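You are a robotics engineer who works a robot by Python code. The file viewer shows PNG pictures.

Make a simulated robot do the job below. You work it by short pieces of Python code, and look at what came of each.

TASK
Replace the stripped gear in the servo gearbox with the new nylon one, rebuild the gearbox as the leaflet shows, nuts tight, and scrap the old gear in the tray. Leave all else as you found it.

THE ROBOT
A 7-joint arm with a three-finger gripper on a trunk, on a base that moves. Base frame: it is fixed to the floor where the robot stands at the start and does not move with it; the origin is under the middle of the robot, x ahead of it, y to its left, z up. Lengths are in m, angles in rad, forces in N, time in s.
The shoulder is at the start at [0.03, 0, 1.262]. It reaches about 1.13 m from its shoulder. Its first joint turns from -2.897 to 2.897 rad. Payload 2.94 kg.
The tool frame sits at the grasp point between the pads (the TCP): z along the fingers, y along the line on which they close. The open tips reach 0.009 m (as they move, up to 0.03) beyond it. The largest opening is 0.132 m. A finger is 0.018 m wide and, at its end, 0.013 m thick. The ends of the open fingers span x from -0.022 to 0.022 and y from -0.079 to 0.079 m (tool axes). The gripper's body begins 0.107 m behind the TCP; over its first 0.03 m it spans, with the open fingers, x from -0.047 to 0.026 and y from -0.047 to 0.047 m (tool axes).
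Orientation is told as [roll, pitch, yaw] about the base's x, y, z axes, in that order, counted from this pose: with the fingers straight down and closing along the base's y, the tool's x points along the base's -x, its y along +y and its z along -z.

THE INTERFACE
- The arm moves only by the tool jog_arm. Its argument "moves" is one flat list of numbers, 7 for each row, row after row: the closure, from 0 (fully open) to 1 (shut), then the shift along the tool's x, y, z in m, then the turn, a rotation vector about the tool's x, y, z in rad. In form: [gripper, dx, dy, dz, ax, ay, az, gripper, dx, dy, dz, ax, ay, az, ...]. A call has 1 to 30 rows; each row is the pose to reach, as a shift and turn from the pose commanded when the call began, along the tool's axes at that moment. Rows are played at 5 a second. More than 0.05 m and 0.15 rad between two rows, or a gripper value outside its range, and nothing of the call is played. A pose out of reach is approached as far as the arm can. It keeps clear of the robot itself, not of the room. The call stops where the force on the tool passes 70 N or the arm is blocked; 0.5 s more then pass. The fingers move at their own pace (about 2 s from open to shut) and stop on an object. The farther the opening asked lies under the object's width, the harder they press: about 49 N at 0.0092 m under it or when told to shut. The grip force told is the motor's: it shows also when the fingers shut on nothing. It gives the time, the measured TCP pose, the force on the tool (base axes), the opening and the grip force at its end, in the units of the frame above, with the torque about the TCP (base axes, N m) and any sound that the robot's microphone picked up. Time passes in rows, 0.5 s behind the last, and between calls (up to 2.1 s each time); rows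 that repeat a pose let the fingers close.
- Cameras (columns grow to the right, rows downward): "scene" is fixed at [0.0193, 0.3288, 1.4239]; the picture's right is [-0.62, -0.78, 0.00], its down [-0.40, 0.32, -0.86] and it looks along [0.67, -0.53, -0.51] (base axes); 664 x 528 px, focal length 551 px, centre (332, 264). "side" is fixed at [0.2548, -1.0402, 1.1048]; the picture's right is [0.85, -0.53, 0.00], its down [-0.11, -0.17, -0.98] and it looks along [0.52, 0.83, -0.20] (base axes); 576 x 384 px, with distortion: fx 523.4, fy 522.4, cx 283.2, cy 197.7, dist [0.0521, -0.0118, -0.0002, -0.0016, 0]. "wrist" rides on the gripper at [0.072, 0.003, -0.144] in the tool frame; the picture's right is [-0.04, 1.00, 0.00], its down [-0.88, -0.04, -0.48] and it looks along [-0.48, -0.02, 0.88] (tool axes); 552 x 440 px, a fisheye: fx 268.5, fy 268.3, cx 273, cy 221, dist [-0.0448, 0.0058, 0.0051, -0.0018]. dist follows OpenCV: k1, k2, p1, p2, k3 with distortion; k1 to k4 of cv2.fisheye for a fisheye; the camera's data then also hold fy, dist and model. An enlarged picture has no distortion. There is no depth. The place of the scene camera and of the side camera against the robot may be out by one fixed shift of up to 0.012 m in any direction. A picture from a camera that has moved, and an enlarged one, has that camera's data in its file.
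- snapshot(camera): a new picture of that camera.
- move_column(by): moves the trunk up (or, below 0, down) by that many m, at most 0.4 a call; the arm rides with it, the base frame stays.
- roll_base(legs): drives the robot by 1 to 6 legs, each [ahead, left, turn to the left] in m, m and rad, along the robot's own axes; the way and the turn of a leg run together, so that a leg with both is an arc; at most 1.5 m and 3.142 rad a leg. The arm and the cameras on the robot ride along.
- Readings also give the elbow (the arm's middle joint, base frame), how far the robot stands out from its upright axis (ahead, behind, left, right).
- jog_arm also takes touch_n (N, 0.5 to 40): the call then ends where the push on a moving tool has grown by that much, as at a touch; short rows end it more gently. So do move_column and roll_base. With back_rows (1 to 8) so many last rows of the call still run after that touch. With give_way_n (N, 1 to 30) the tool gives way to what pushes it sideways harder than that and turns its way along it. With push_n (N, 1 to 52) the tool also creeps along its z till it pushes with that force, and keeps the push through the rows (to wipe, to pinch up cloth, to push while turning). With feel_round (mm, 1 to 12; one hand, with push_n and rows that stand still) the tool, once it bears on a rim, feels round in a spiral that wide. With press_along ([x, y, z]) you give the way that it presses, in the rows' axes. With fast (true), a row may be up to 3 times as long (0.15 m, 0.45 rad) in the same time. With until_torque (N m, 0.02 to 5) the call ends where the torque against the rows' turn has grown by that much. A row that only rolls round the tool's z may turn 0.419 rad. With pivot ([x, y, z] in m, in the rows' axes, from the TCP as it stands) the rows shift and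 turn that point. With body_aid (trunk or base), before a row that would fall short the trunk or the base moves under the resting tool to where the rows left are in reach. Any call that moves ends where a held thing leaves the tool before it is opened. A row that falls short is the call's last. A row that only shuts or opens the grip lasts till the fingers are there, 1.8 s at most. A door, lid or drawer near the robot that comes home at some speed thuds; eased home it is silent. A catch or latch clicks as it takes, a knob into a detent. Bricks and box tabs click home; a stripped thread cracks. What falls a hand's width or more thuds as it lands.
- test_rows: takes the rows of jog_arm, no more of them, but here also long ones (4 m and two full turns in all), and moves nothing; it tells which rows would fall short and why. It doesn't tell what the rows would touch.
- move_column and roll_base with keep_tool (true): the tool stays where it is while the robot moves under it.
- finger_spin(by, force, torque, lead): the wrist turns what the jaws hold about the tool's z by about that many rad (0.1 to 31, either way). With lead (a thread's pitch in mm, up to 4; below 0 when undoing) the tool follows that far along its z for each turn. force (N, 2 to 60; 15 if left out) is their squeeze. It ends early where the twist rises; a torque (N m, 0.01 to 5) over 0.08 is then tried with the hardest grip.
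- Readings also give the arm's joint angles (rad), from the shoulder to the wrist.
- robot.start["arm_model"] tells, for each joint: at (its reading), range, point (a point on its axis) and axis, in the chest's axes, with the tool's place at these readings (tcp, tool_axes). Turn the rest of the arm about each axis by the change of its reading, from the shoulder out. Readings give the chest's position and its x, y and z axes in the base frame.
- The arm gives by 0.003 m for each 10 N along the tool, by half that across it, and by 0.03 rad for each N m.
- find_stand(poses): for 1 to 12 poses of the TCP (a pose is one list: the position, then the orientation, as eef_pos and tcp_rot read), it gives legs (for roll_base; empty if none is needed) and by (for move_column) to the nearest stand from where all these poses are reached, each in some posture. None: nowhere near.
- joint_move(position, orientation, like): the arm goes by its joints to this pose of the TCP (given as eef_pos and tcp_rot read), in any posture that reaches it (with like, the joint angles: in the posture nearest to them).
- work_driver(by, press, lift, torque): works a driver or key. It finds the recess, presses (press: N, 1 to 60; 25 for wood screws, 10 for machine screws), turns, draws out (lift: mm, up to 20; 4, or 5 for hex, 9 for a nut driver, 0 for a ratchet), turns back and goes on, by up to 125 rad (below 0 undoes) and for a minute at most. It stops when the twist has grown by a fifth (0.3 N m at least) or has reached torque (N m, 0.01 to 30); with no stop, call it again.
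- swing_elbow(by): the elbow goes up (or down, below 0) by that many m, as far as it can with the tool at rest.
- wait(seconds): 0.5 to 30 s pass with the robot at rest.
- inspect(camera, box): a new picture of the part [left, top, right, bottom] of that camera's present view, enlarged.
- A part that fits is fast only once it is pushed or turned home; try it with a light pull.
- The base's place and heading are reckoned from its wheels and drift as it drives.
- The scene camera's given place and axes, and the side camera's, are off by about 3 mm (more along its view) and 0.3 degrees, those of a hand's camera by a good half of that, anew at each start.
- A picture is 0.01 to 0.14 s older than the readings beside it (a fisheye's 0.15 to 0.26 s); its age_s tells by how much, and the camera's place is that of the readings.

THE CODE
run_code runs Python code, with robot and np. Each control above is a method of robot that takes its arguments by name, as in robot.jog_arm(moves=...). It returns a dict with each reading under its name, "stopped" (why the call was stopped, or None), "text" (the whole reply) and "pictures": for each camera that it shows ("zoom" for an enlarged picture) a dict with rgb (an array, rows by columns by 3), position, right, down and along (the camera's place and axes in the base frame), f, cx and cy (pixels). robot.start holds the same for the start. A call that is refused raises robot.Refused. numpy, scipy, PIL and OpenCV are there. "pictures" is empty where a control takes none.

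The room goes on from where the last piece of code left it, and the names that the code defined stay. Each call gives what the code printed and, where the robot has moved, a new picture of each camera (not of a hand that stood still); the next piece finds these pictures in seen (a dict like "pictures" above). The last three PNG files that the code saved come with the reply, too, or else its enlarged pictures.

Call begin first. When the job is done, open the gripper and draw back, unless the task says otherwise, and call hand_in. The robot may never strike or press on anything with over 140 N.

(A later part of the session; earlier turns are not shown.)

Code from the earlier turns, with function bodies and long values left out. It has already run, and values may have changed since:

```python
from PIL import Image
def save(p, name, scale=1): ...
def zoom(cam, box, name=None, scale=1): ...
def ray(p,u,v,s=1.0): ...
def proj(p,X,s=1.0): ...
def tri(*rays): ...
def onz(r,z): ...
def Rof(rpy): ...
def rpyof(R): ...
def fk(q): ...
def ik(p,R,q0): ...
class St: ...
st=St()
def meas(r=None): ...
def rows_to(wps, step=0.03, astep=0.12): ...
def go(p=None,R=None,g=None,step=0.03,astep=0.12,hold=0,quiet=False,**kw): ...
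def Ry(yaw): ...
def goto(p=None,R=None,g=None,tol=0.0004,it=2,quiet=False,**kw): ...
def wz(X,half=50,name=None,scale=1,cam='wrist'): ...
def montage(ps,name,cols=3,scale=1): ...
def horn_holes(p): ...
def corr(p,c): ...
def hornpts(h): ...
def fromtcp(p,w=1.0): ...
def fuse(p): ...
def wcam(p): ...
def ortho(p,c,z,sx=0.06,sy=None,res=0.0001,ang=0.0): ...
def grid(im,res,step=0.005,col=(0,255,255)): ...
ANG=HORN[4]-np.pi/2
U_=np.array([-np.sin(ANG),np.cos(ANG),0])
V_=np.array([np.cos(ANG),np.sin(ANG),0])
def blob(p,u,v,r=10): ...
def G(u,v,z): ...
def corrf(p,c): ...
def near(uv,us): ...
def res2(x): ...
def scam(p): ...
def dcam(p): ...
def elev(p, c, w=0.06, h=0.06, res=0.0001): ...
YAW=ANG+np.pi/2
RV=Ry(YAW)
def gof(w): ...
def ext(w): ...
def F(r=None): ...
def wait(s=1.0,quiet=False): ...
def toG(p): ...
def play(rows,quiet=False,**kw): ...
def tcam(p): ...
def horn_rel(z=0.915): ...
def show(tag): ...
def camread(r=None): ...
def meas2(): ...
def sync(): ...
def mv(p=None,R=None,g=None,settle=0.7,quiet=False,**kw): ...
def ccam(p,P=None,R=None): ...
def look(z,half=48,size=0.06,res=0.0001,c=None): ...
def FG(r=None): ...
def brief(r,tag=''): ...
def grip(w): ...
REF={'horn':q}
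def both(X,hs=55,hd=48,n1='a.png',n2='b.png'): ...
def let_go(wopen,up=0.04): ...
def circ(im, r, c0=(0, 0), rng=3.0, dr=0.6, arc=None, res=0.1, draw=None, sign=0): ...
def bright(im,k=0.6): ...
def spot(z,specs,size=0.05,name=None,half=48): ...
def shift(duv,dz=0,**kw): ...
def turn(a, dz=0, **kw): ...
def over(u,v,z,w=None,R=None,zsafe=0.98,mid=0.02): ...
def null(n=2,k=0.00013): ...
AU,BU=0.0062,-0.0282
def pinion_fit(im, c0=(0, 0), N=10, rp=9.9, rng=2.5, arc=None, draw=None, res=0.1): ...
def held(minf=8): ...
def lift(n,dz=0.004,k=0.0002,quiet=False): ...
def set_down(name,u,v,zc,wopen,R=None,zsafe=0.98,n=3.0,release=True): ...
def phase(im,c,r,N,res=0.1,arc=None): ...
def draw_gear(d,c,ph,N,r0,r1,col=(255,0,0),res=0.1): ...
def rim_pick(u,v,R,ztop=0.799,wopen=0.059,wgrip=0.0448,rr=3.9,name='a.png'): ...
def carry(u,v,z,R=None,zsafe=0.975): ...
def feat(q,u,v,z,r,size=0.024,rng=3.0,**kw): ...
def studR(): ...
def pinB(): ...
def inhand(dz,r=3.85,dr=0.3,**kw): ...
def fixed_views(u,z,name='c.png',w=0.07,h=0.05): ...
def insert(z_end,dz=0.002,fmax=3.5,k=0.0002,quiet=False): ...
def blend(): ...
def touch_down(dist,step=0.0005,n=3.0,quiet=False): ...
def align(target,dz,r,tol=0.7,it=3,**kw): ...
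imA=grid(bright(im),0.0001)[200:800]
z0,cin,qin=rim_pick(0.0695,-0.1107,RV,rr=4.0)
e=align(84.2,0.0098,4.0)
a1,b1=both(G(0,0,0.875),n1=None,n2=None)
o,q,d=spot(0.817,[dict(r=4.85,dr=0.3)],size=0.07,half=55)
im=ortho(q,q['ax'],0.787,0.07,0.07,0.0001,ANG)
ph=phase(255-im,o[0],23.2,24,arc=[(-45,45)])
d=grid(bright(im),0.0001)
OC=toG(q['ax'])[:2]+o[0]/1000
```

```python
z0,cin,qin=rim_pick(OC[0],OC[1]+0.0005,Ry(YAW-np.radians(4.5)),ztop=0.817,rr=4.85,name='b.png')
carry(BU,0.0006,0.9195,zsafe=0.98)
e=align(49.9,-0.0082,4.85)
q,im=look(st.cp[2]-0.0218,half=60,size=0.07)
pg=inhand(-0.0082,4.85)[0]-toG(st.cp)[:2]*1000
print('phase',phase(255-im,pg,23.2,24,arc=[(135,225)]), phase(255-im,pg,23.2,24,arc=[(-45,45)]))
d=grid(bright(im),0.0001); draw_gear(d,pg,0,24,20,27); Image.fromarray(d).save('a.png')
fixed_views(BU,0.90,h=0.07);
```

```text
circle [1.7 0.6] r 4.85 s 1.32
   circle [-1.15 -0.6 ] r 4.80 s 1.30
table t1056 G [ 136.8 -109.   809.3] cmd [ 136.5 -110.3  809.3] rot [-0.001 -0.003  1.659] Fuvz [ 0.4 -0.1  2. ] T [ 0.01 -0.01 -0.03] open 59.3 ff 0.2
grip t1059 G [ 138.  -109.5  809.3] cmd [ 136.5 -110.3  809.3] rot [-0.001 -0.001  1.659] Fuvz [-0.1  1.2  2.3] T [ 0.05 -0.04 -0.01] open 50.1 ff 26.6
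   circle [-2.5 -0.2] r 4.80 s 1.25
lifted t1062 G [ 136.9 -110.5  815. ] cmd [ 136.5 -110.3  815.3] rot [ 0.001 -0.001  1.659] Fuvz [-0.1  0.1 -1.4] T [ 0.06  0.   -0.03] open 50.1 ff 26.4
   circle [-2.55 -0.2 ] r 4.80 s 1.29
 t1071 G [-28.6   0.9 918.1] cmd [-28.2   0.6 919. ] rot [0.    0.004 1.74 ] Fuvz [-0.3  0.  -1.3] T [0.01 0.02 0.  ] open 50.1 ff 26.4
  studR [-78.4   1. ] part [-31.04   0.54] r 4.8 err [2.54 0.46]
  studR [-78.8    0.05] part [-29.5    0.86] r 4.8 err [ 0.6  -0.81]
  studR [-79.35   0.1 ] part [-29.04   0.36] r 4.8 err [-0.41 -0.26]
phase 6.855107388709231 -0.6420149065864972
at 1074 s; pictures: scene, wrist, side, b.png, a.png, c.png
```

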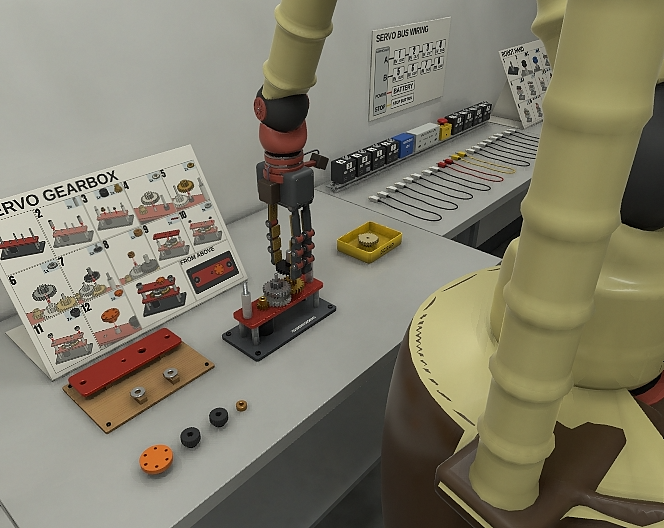

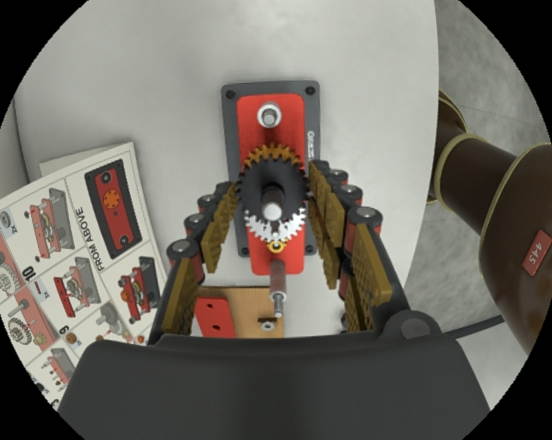

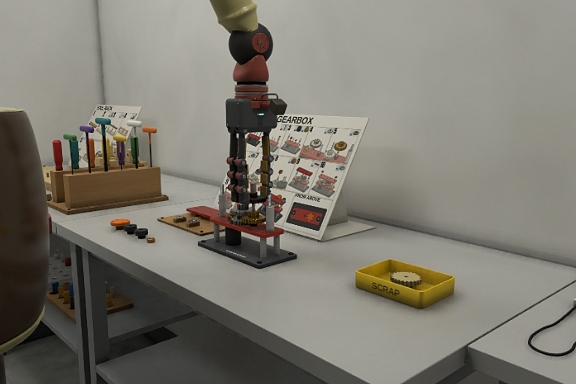

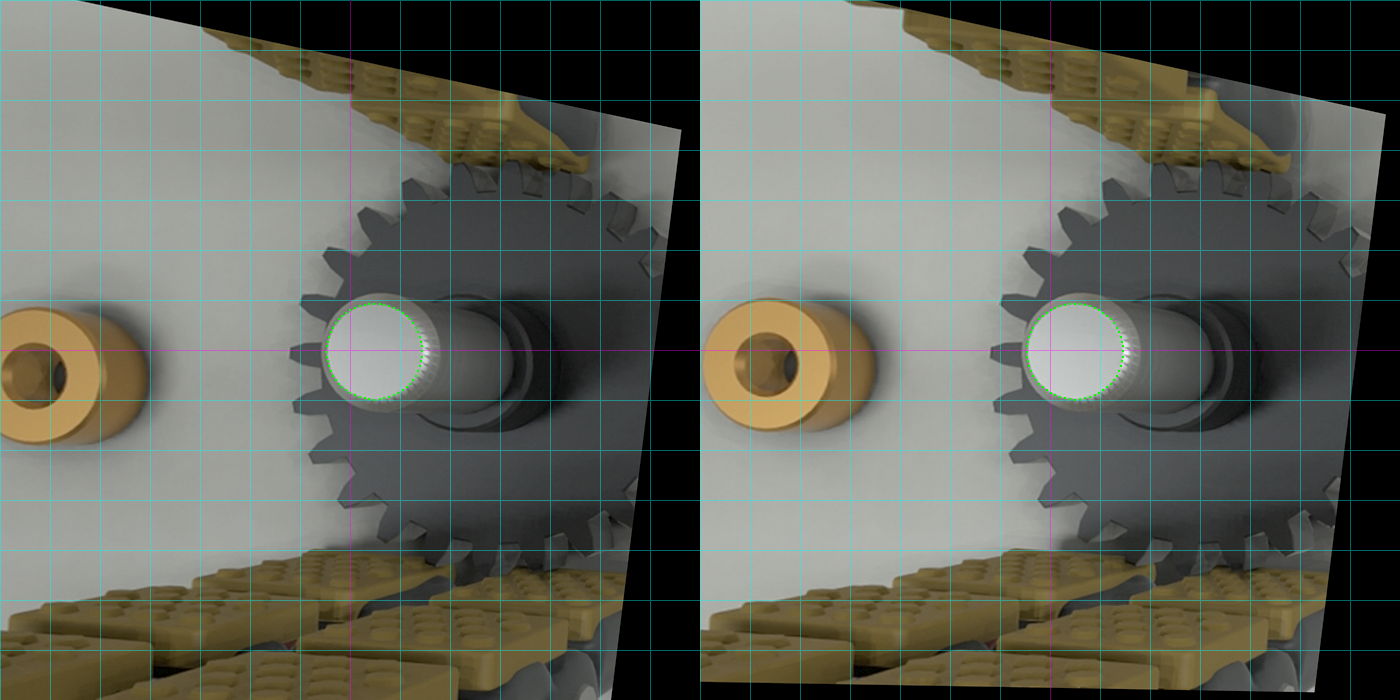

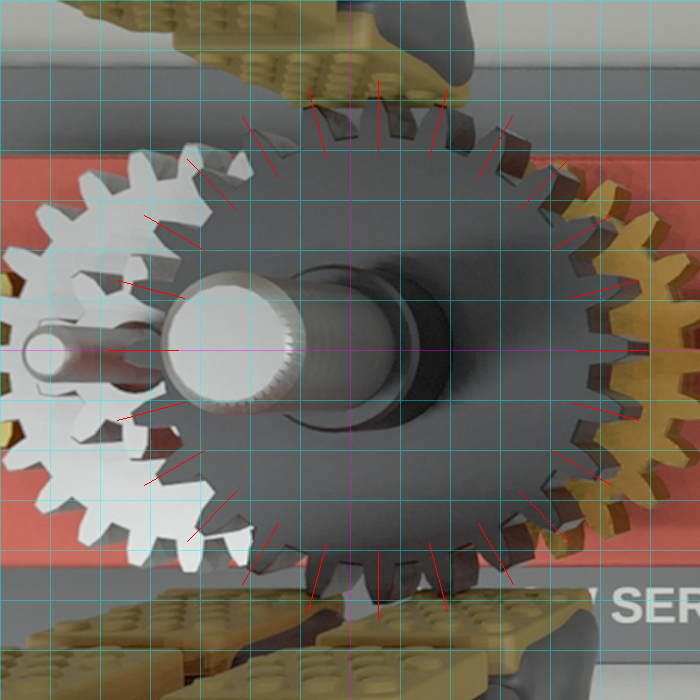

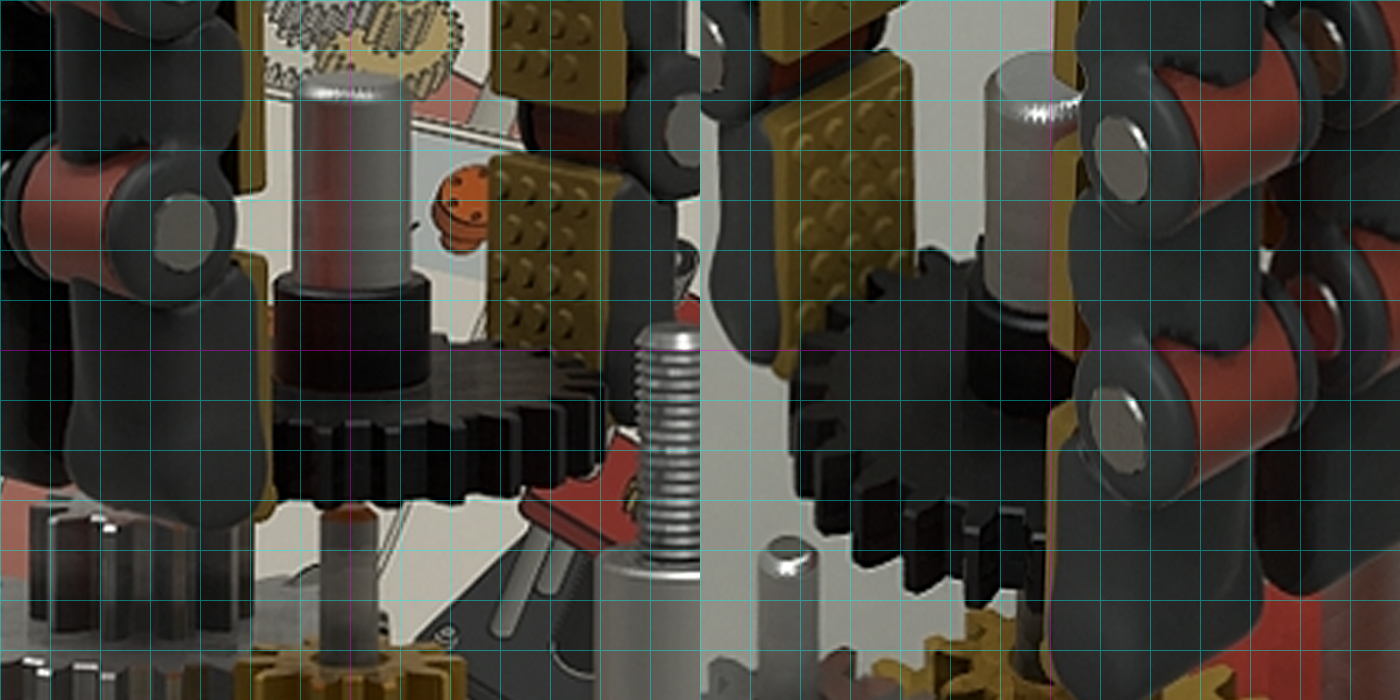

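```python
ok=insert(0.8955,dz=0.0015,fmax=3.0)
both(G(-0.01,0,0.88),n1='b.png',n2='a.png');
```

```text
t1075 G [-26.1   1.4 919. ] cmd [-26.2   0.4 917.6] rot [0.    0.004 1.74 ] Fuvz [ 0.2 -0.  -1.4] T [0.   0.02 0.01] open 50.1 ff 26.3
 t1076 G [-26.6   1.3 916.7] cmd [-26.2   0.4 916.1] rot [0.    0.002 1.74 ] Fuvz [-0.1  0.1 -1.2] T [ 0.02 -0.03 -0.03] open 50.1 ff 26.2
 t1077 G [-26.1   1.  916.7] cmd [-26.2   0.4 914.6] rot [0.    0.004 1.74 ] Fuvz [ 0.2 -0.3 -1.1] T [ 0.04 -0.02  0.02] open 50.1 ff 26.4
 t1078 G [-25.8   0.7 914.6] cmd [-26.2   0.4 913.1] rot [0.    0.004 1.74 ] Fuvz [ 0.4  0.2 -1.2] T [ 0.01  0.   -0.01] open 50.1 ff 26.3
 t1079 G [-25.9   1.4 912.1] cmd [-26.2   0.4 911.6] rot [0.002 0.003 1.74 ] Fuvz [ 0.4 -0.7 -1.6] T [-0.02  0.05  0.03] open 50.1 ff 26.0
 t1080 G [-26.3   1.2 909.8] cmd [-26.2   0.4 910.1] rot [0.002 0.003 1.74 ] Fuvz [ 0.3 -1.3 -1. ] T [-0.01  0.07 -0.01] open 50.1 ff 26.4
 t1081 G [-25.8   0.5 910.7] cmd [-26.2   0.1 908.6] rot [0.    0.003 1.74 ] Fuvz [ 0.5  0.2 -1.3] T [0.05 0.01 0.02] open 50.1 ff 26.2
 t1082 G [-25.5   1.  906.8] cmd [-26.2   0.1 907.1] rot [-0.003  0.002  1.739] Fuvz [ 0.7  1.7 -0.6] T [ 0.03 -0.06  0.  ] open 50.1 ff 26.2
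 t1083 G [-26.9   0.1 906.5] cmd [-26.    0.5 905.6] rot [-0.001  0.002  1.739] Fuvz [ 0.8  0.5 -1.2] T [ 0.07  0.02 -0.01] open 50.1 ff 26.2
 t1084 G [-25.6   0.  905.8] cmd [-26.    0.5 904.1] rot [-0.001  0.002  1.741] Fuvz [ 2.7  0.2 -0.6] T [ 0.03  0.01 -0.01] open 50.1 ff 25.8
 t1086 G [-25.4   0.5 905.6] cmd [-25.5   0.5 902.6] rot [0.    0.004 1.741] Fuvz [-0.4 -1.7 -1.5] T [0.   0.05 0.02] open 50.1 ff 26.9
 t1087 G [-26.2   0.2 901.4] cmd [-25.6   0.2 901.1] rot [0.    0.002 1.741] Fuvz [ 0.3 -1.6 -1.5] T [ 0.02 -0.01  0.01] open 50.1 ff 26.6
 t1088 G [-24.2   0.4 900. ] cmd [-25.5  -0.1 899.6] rot [-0.002  0.004  1.741] Fuvz [-0.  -0.7 -1.4] T [ 0.   -0.01  0.01] open 50.1 ff 26.7
 t1089 G [-25.    1.6 899. ] cmd [-25.5  -0.1 898.1] rot [-0.002  0.004  1.741] Fuvz [-1.   0.2 -0.4] T [ 0.02 -0.01 -0.01] open 50.1 ff 26.8
 t1090 G [-25.    1.8 898.8] cmd [-25.7  -0.1 896.6] rot [0.    0.002 1.741] Fuvz [ 0.4 -0.8  4.3] T [-0.01  0.01 -0.02] open 50.1 ff 26.7
resistance at 0.8966431281348771
at 1090 s; pictures: scene, wrist, side, b.png, a.png
```

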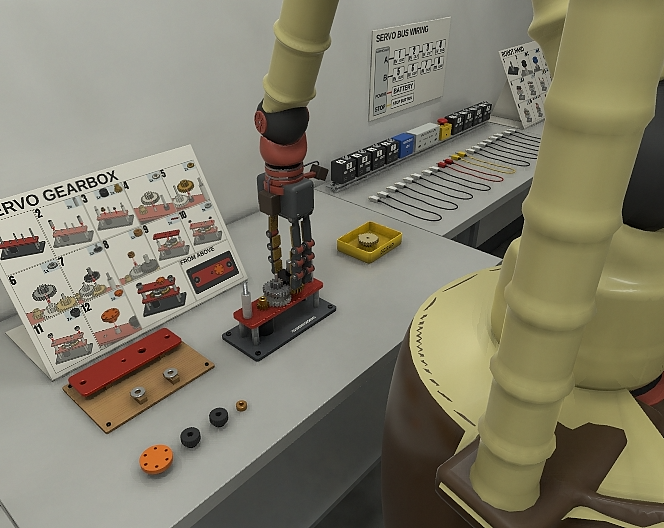

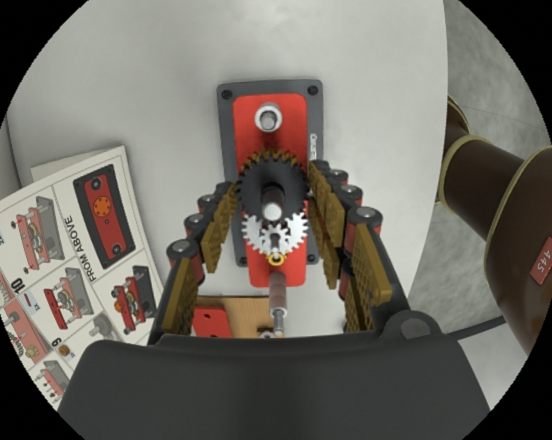

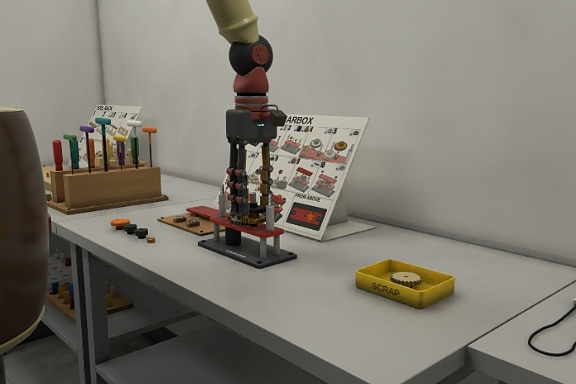

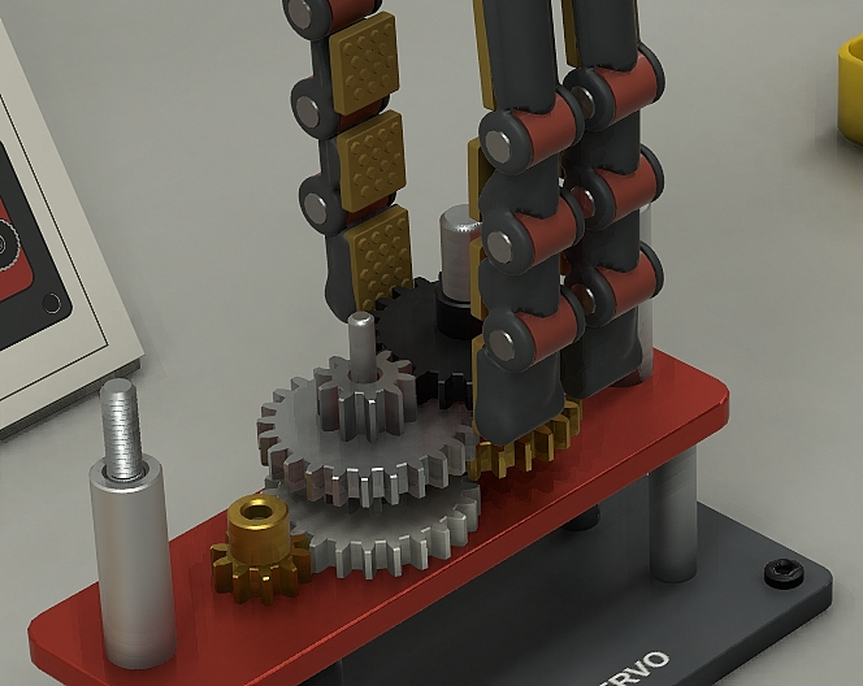

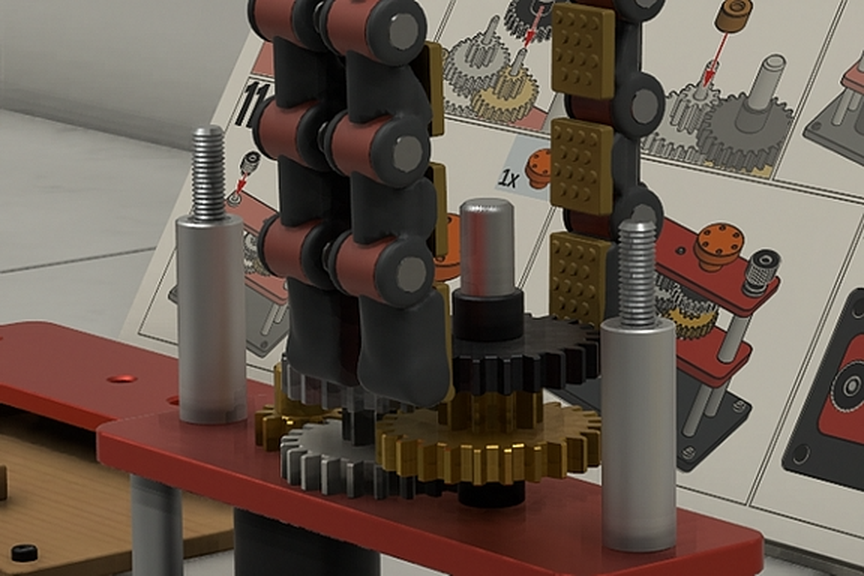

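```python
go(st.cp+[0,0,0.001],quiet=True)
let_go(0.060,up=0.05)
a1,b1=both(G(0,0,0.875),n1=None,n2=None)
montage([grid(elev(c,G(BU,0,0.88),0.07,0.07),0.0001) for c in (REF['open'][1],b1)],'c.png',2)
over(0.1885,-0.111,0.85,0.027)
z0,cin,qin=rim_pick(0.1885,-0.111,RV,ztop=0.7872,wopen=0.027,wgrip=0.0118,rr=4.0,name='b.png')
```

```text
open t1093 G [-25.4   0.7 899.1] cmd [-25.7  -0.1 897.6] rot [-0.001  0.001  1.742] Fuvz [-0.1  0.2  0.4] T [ 0.   -0.02 -0.04] open 59.5 ff 0.0
 t1104 G [ 190.  -109.2  849.9] cmd [ 188.6 -110.9  850. ] rot [-0.001  0.003  1.742] Fuvz [ 0.1 -0.2 -0.1] T [-0.02  0.02 -0.01] open 26.7 ff 0.1
   circle [ 1.9  -0.05] r 4.05 s 1.75
   circle [0.15 0.6 ] r 4.05 s 1.74
table t1111 G [ 190.6 -111.9  809.3] cmd [ 189.8 -110.9  809.1] rot [-0.001  0.003  1.742] Fuvz [-0.1  0.2 -0.2] T [-0.03  0.    0.  ] open 26.7 ff 0.1
grip t1114 G [ 190.6 -111.6  808.7] cmd [ 189.8 -110.9  809.1] rot [0.001 0.003 1.742] Fuvz [ 0.  -0.3  0. ] T [ 0.    0.   -0.04] open 16.1 ff 17.0
   circle [ 0.05 -0.15] r 4.05 s 1.29
lifted t1117 G [ 190.1 -110.7  817. ] cmd [ 189.8 -110.9  815.1] rot [0.001 0.003 1.742] Fuvz [ 0.1  0.2 -0.3] T [0.01 0.01 0.  ] open 16.1 ff 16.4
   circle [ 0.05 -0.2 ] r 4.05 s 1.23
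at 1117 s; pictures: scene, wrist, side, c.png, b.png
```

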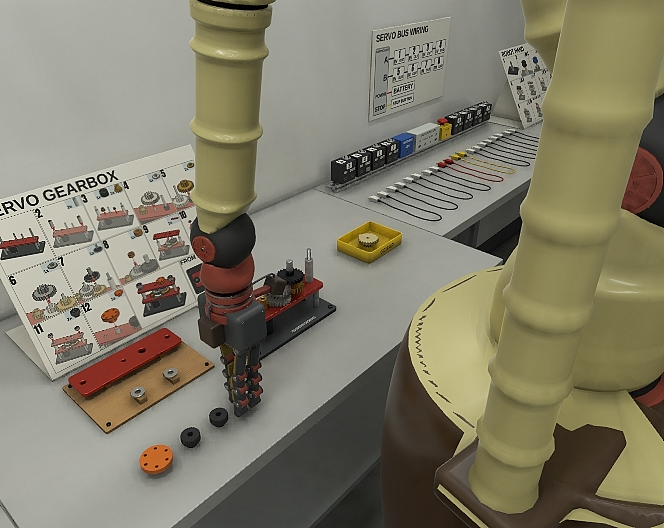

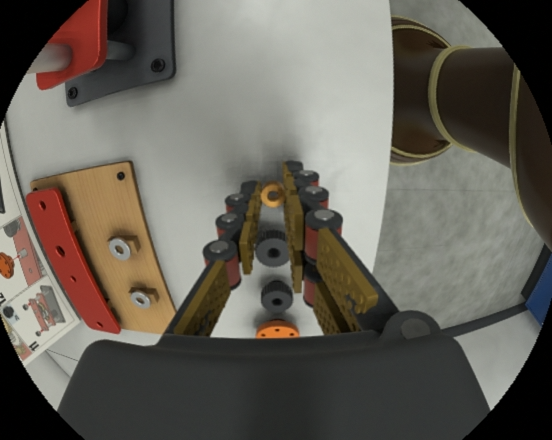

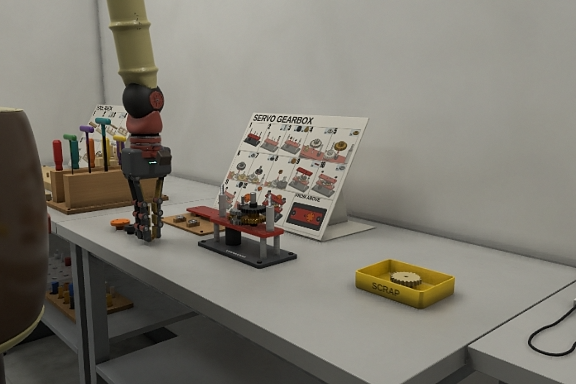

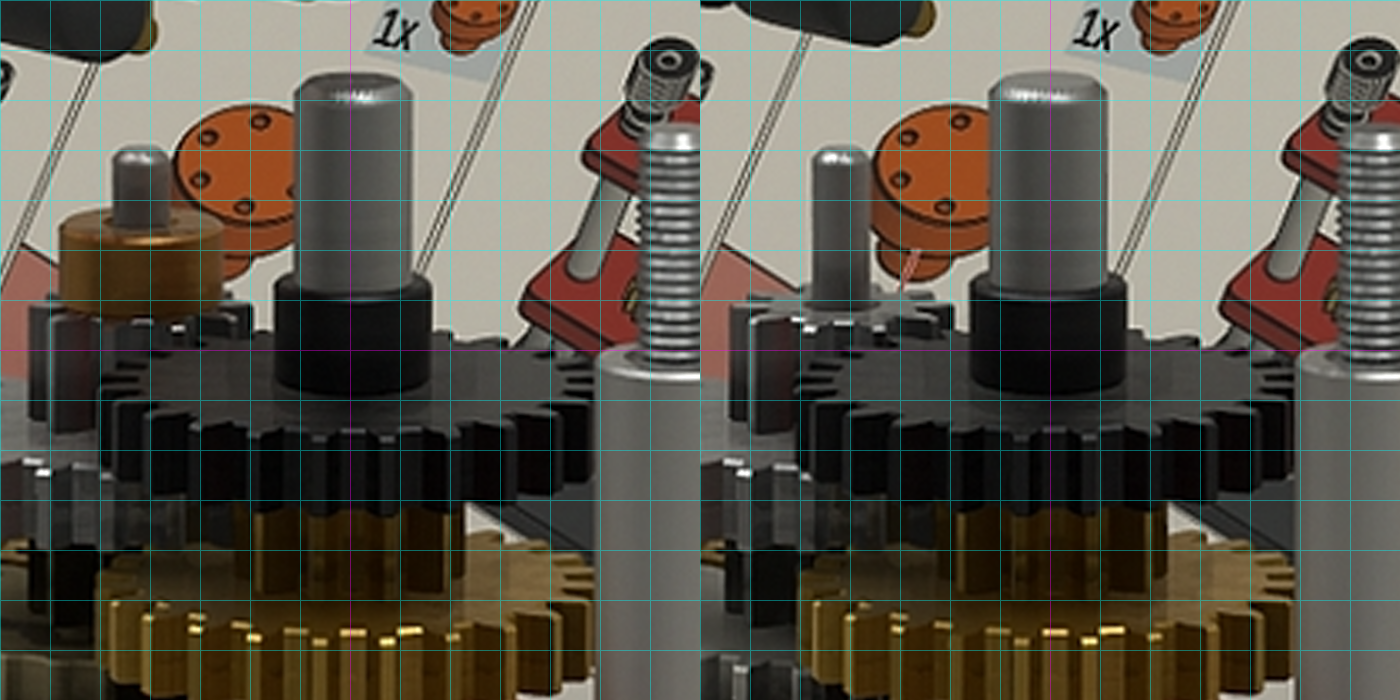

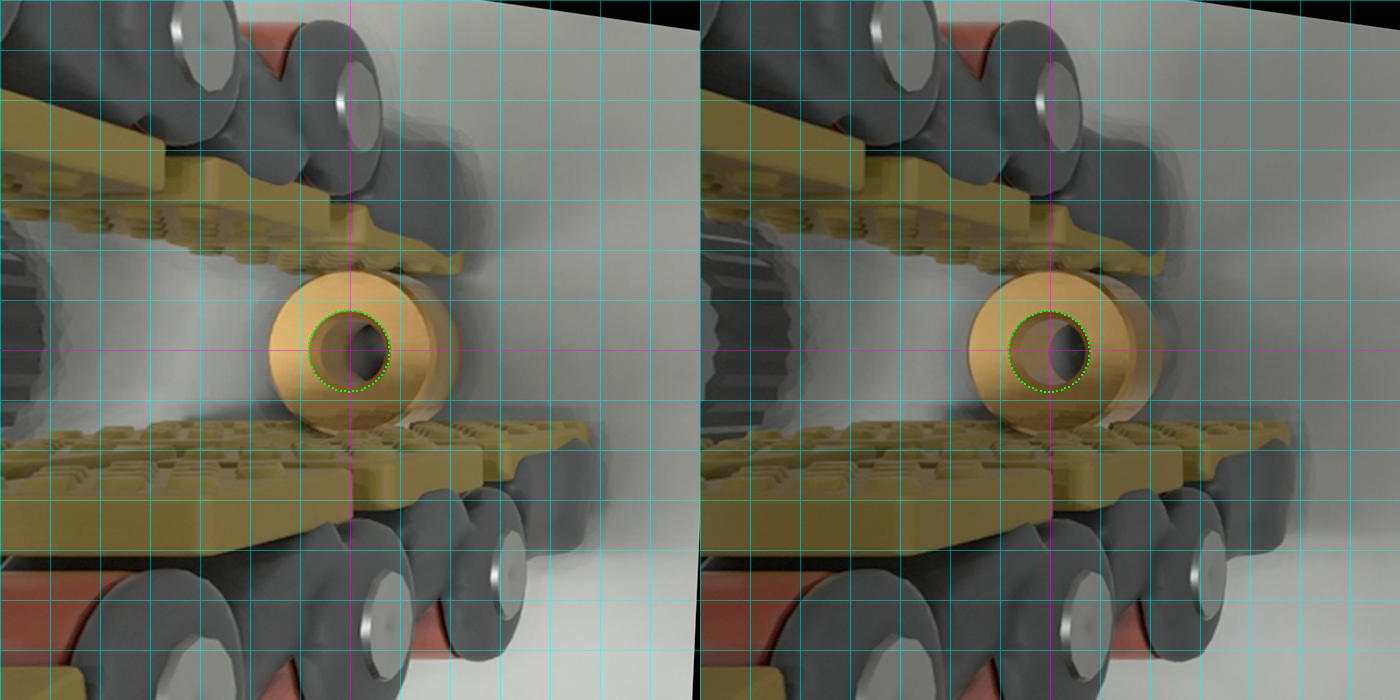

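```python
carry(AU,0.0008,0.9295)
e=align(84.2,0.0219,4.0)
fixed_views(AU,0.90)
if np.linalg.norm(e)<1.2:
    ok=insert(0.906,dz=0.0015,fmax=3.0)
    both(G(0,0,0.88),n1='b.png',n2='a.png');
```

```text
t1126 G [  6.9  -0.1 929.4] cmd [  6.2   0.7 929.8] rot [-0.003 -0.001  1.742] Fuvz [ 0.1 -0.1  0.1] T [0.02 0.01 0.03] open 16.1 ff 16.2
  studR [-78.75   0.8 ] part [6.57 0.67] r 3.85 err [-1.12  0.13]
  studR [-78.7   1.1] part [5.92 0.72] r 3.85 err [-0.42  0.38]
 t1128 G [  5.7  -0.3 929. ] cmd [  5.6   0.8 928.4] rot [-0.003 -0.001  1.742] Fuvz [ 0. -0.  0.] T [ 0.03  0.   -0.02] open 16.1 ff 16.5
 t1129 G [  6.5  -0.1 927.9] cmd [  5.6   0.8 926.9] rot [-0.003 -0.001  1.742] Fuvz [ 0.3  0.1 -0.5] T [-0.01  0.01 -0.02] open 16.1 ff 16.2
 t1130 G [  5.2   0.4 926. ] cmd [  5.6   0.8 925.4] rot [-0.003 -0.001  1.742] Fuvz [-0.2 -0.  -0.2] T [0.01 0.03 0.04] open 16.1 ff 16.1
 t1131 G [  3.9   1.6 923.8] cmd [  5.6   0.8 923.9] rot [-0.001 -0.001  1.742] Fuvz [-0.2 -0.  -0.1] T [ 0.01 -0.01 -0.03] open 16.1 ff 16.3
 t1132 G [  4.8   0.9 923.6] cmd [  5.6   0.8 922.4] rot [-0.003 -0.001  1.742] Fuvz [0.  0.  0.7] T [ 0.   -0.05 -0.01] open 16.1 ff 16.4
 t1134 G [  4.9   1.1 923.3] cmd [  5.6   0.8 920.9] rot [-0.003 -0.003  1.74 ] Fuvz [ 2.2 -0.6  3.8] T [ 0.07  0.06 -0.03] open 16.1 ff 16.8
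resistance at 0.9209389893766683
at 1134 s; pictures: scene, wrist, side, c.png, b.png, a.png
```

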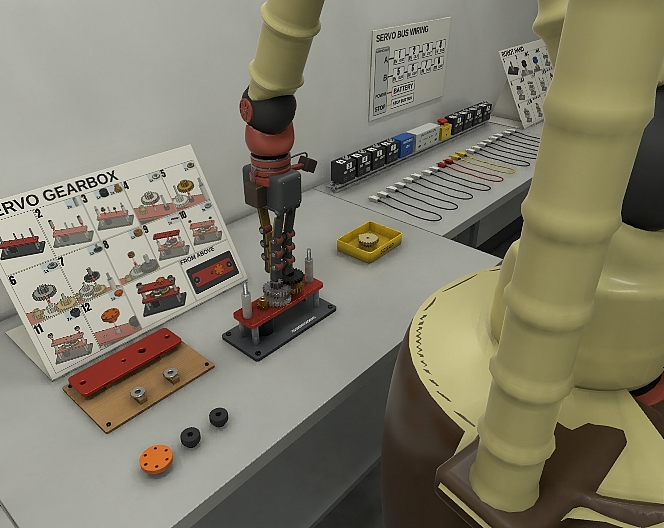

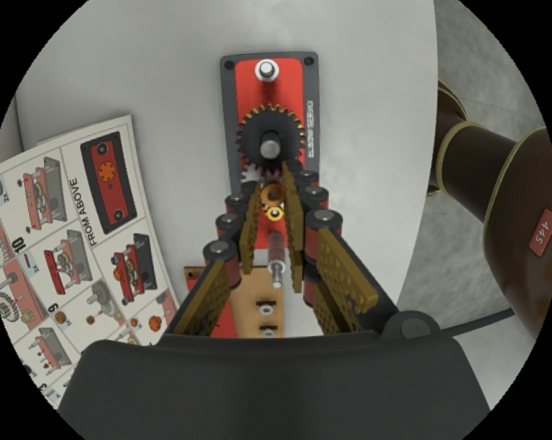

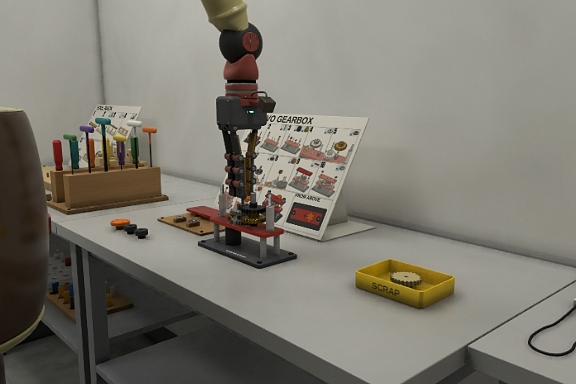

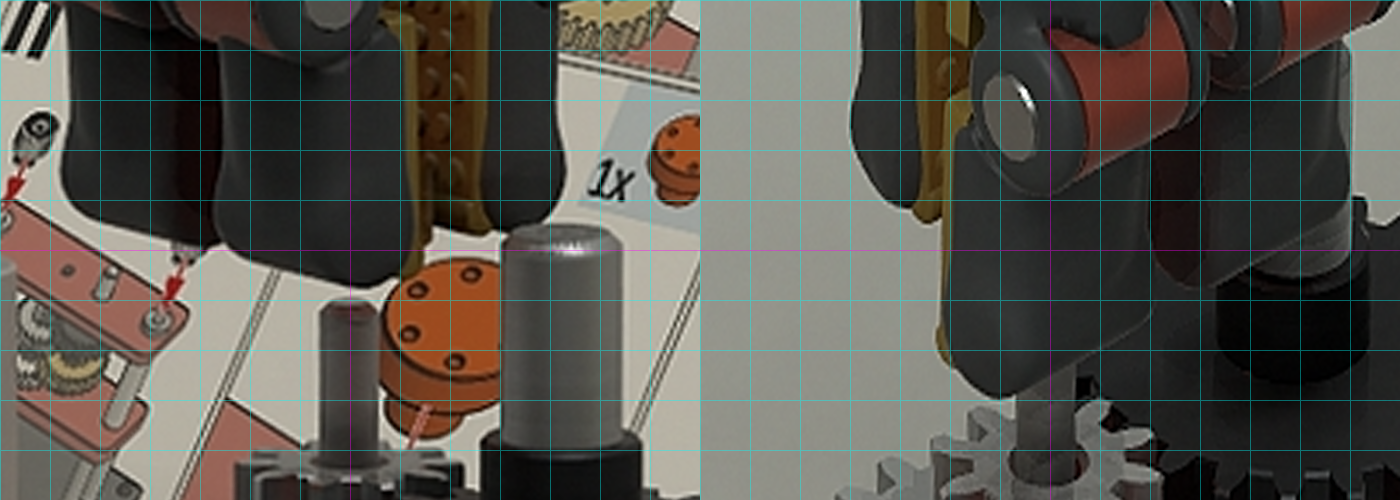

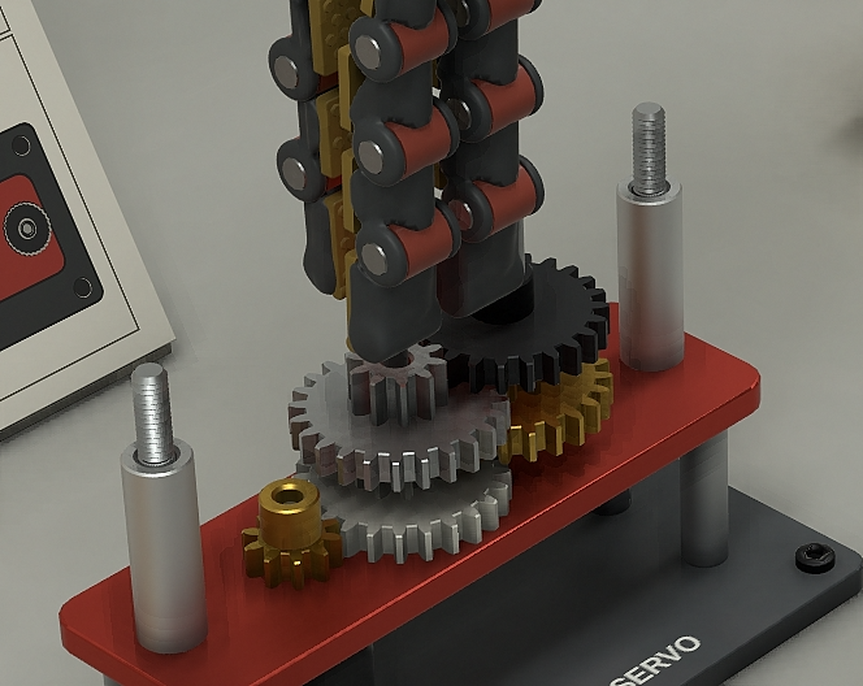

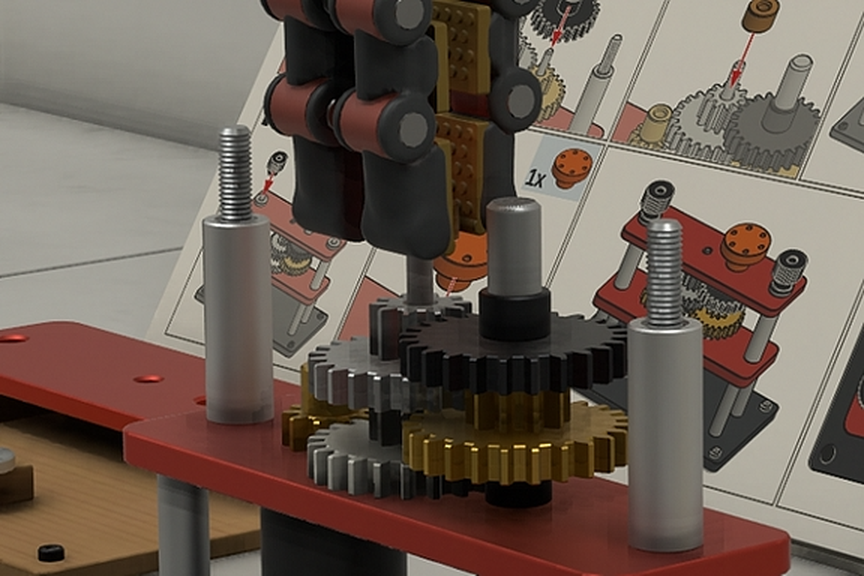

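```python
go(st.cp+U_*0.0009-V_*0.0002,hold=4)
o,q,d=spot(st.cp[2]-0.0215,[dict(r=4.0)],name='c.png')
if F()[2]<2.5:
    ok=insert(0.906,dz=0.0015,fmax=3.0)
both(G(0,0,0.88),n1='b.png',n2='a.png');
```

```text
t1135 G [  6.3  -0.3 921.3] cmd [  6.5   0.6 920.9] rot [-0.003 -0.001  1.742] Fuvz [0.6 0.4 0.1] T [-0.01 -0.01 -0.03] open 16.1 ff 16.4
   circle [0.  0.2] r 3.75 s 1.16
 t1136 G [  6.4   1.1 919.5] cmd [  6.5   0.6 919.4] rot [-0.003  0.     1.742] Fuvz [-0.5  0.6 -0. ] T [-0.02 -0.04  0.01] open 16.1 ff 16.4
 t1137 G [  6.2   0.2 918.3] cmd [  6.5   0.6 917.9] rot [-0.005 -0.001  1.742] Fuvz [-0.3  2.1  0. ] T [ 0.03 -0.04  0.03] open 16.1 ff 16.4
 t1138 G [  5.8   0.5 916.9] cmd [  6.4   1.  916.4] rot [-0.003 -0.001  1.742] Fuvz [1.2 1.2 0.1] T [ 0.03 -0.02  0.  ] open 16.1 ff 16.3
 t1139 G [  6.    0.9 916.1] cmd [  6.6   1.2 914.9] rot [-0.003 -0.001  1.742] Fuvz [1.6 1.1 0.4] T [ 0.02 -0.02 -0.02] open 16.1 ff 16.0
 t1140 G [  8.6   1.  914.2] cmd [  7.    1.5 913.4] rot [-0.001 -0.001  1.742] Fuvz [-0.4 -0.2 -0.2] T [ 0.01 -0.01 -0.02] open 16.1 ff 16.4
 t1141 G [  6.9   1.3 913.2] cmd [  7.    1.5 911.9] rot [-0.001 -0.001  1.742] Fuvz [-0.2 -0.8 -0. ] T [-0.01  0.05  0.  ] open 16.1 ff 15.4
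 t1142 G [  7.7   1.6 911.9] cmd [  7.    1.5 910.4] rot [-0.001 -0.001  1.742] Fuvz [-0.4 -1.   0.1] T [ 0.01  0.01 -0.03] open 16.1 ff 16.3
 t1144 G [  7.    1.  910.5] cmd [  6.9   1.3 908.9] rot [-0.003 -0.001  1.742] Fuvz [-0.  0. -0.] T [ 0.01 -0.01 -0.01] open 16.1 ff 16.8
 t1145 G [  5.9   0.5 908.9] cmd [  6.9   1.3 907.4] rot [-0.003 -0.001  1.742] Fuvz [2.  0.6 1.8] T [ 0.06 -0.01  0.  ] open 16.1 ff 16.5
 t1146 G [  6.    0.5 908.9] cmd [  7.3   1.4 906. ] rot [-0.003  0.     1.742] Fuvz [-1.   0.4  4.2] T [-0.02 -0.02  0.  ] open 16.1 ff 16.4
resistance at 0.906
at 1146 s; pictures: scene, wrist, side, c.png, b.png, a.png
```

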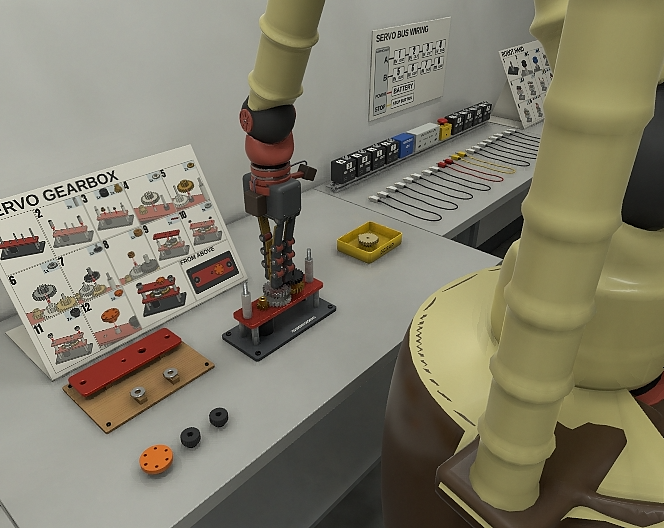

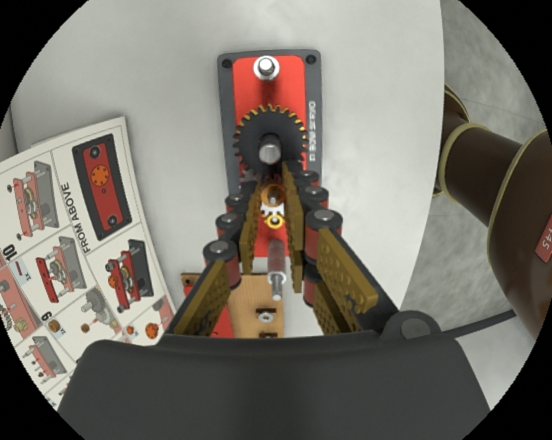

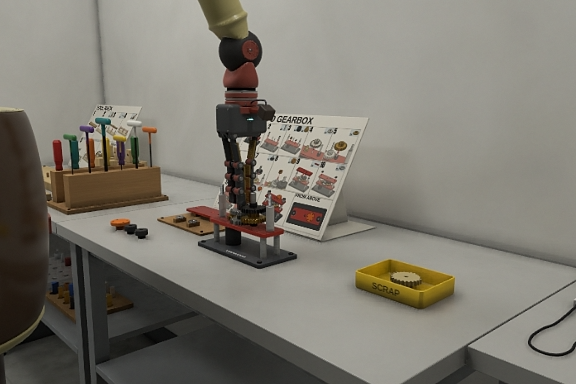

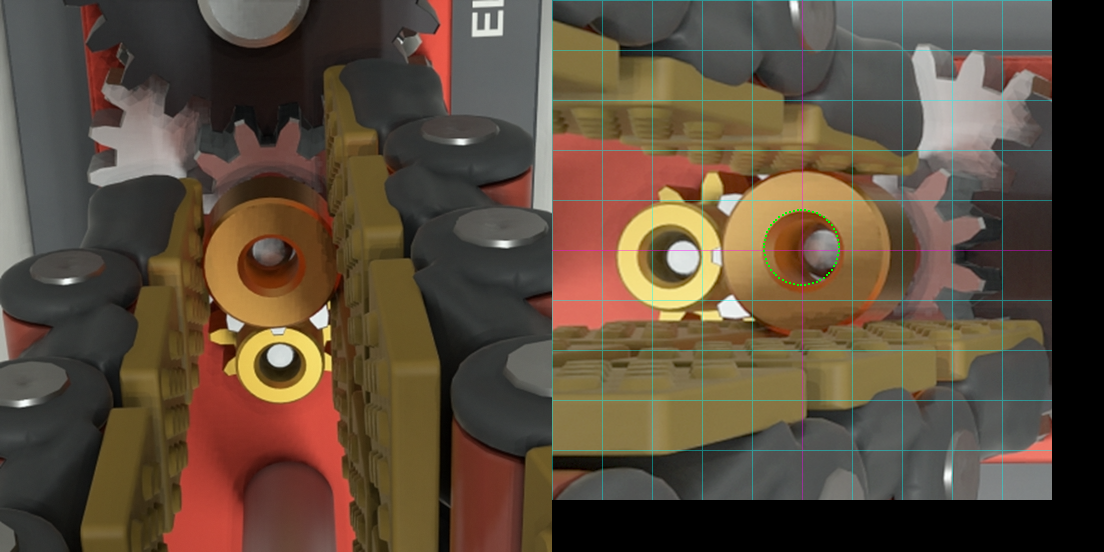

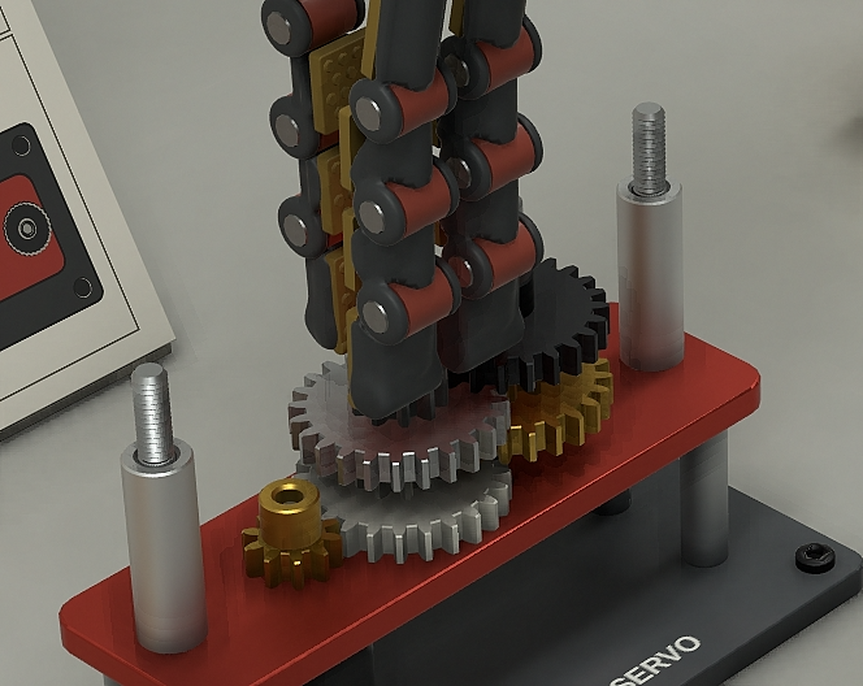

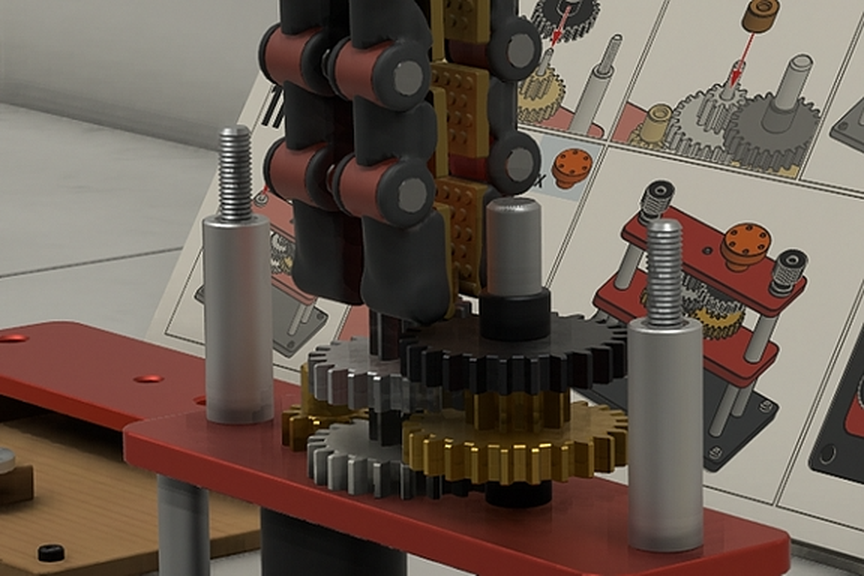

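```python
go(st.cp+[0,0,0.0025],quiet=True)
let_go(0.027,up=0.045)
a1,b1=both(G(-0.005,0,0.875),n1='b.png',n2=None)
montage([grid(elev(c,G(-0.01,0,0.872),0.09,0.08),0.0001) for c in (REF['open'][1],b1)],'c.png',2)
over(0.2595,0.1005,0.8255,0.068,mid=0.03)
def plate_holes(z):
    t=toG(st.cp); out=[]; ds=[]
    for du,r in [(-0.078,5.3),(-0.028,7.3),(0.006,4.3),(0.078,5.3)]:
        q=ccam(wz(G(t[0]+du,t[1],z),46)); p,rr,d=feat(q,t[0]+du,t[1],z,r,dr=0.4,size=0.028,rng=3.5)
        out.append(p-t[:2]*1000); ds.append(d); print('  hole',du,(p-t[:2]*1000).round(2),'r',round(rr,2))
    return np.array(out),ds
hs_,ds=plate_holes(0.8063); montage(ds,'a.png',4,1.3)
```

```text
open t1148 G [  7.3   0.  910.4] cmd [  7.3   1.4 908.5] rot [-0.001  0.     1.742] Fuvz [-0.   0.   0.1] T [ 0.    0.03 -0.03] open 27.0 ff 0.1
 t1159 G [259.9 100.1 825.6] cmd [259.5 100.4 825.6] rot [-0.003 -0.001  1.74 ] Fuvz [-0.3 -0.5  0.2] T [0.   0.04 0.03] open 68.2 ff 0.1
  hole -0.078 [-78.7    1.05] r 5.3
  hole -0.028 [-29.95   1.1 ] r 7.2
  hole 0.006 [3.35 1.05] r 4.4
  hole 0.078 [79.95 -0.9 ] r 5.1
at 1159 s; pictures: scene, wrist, side, b.png, c.png, a.png
```

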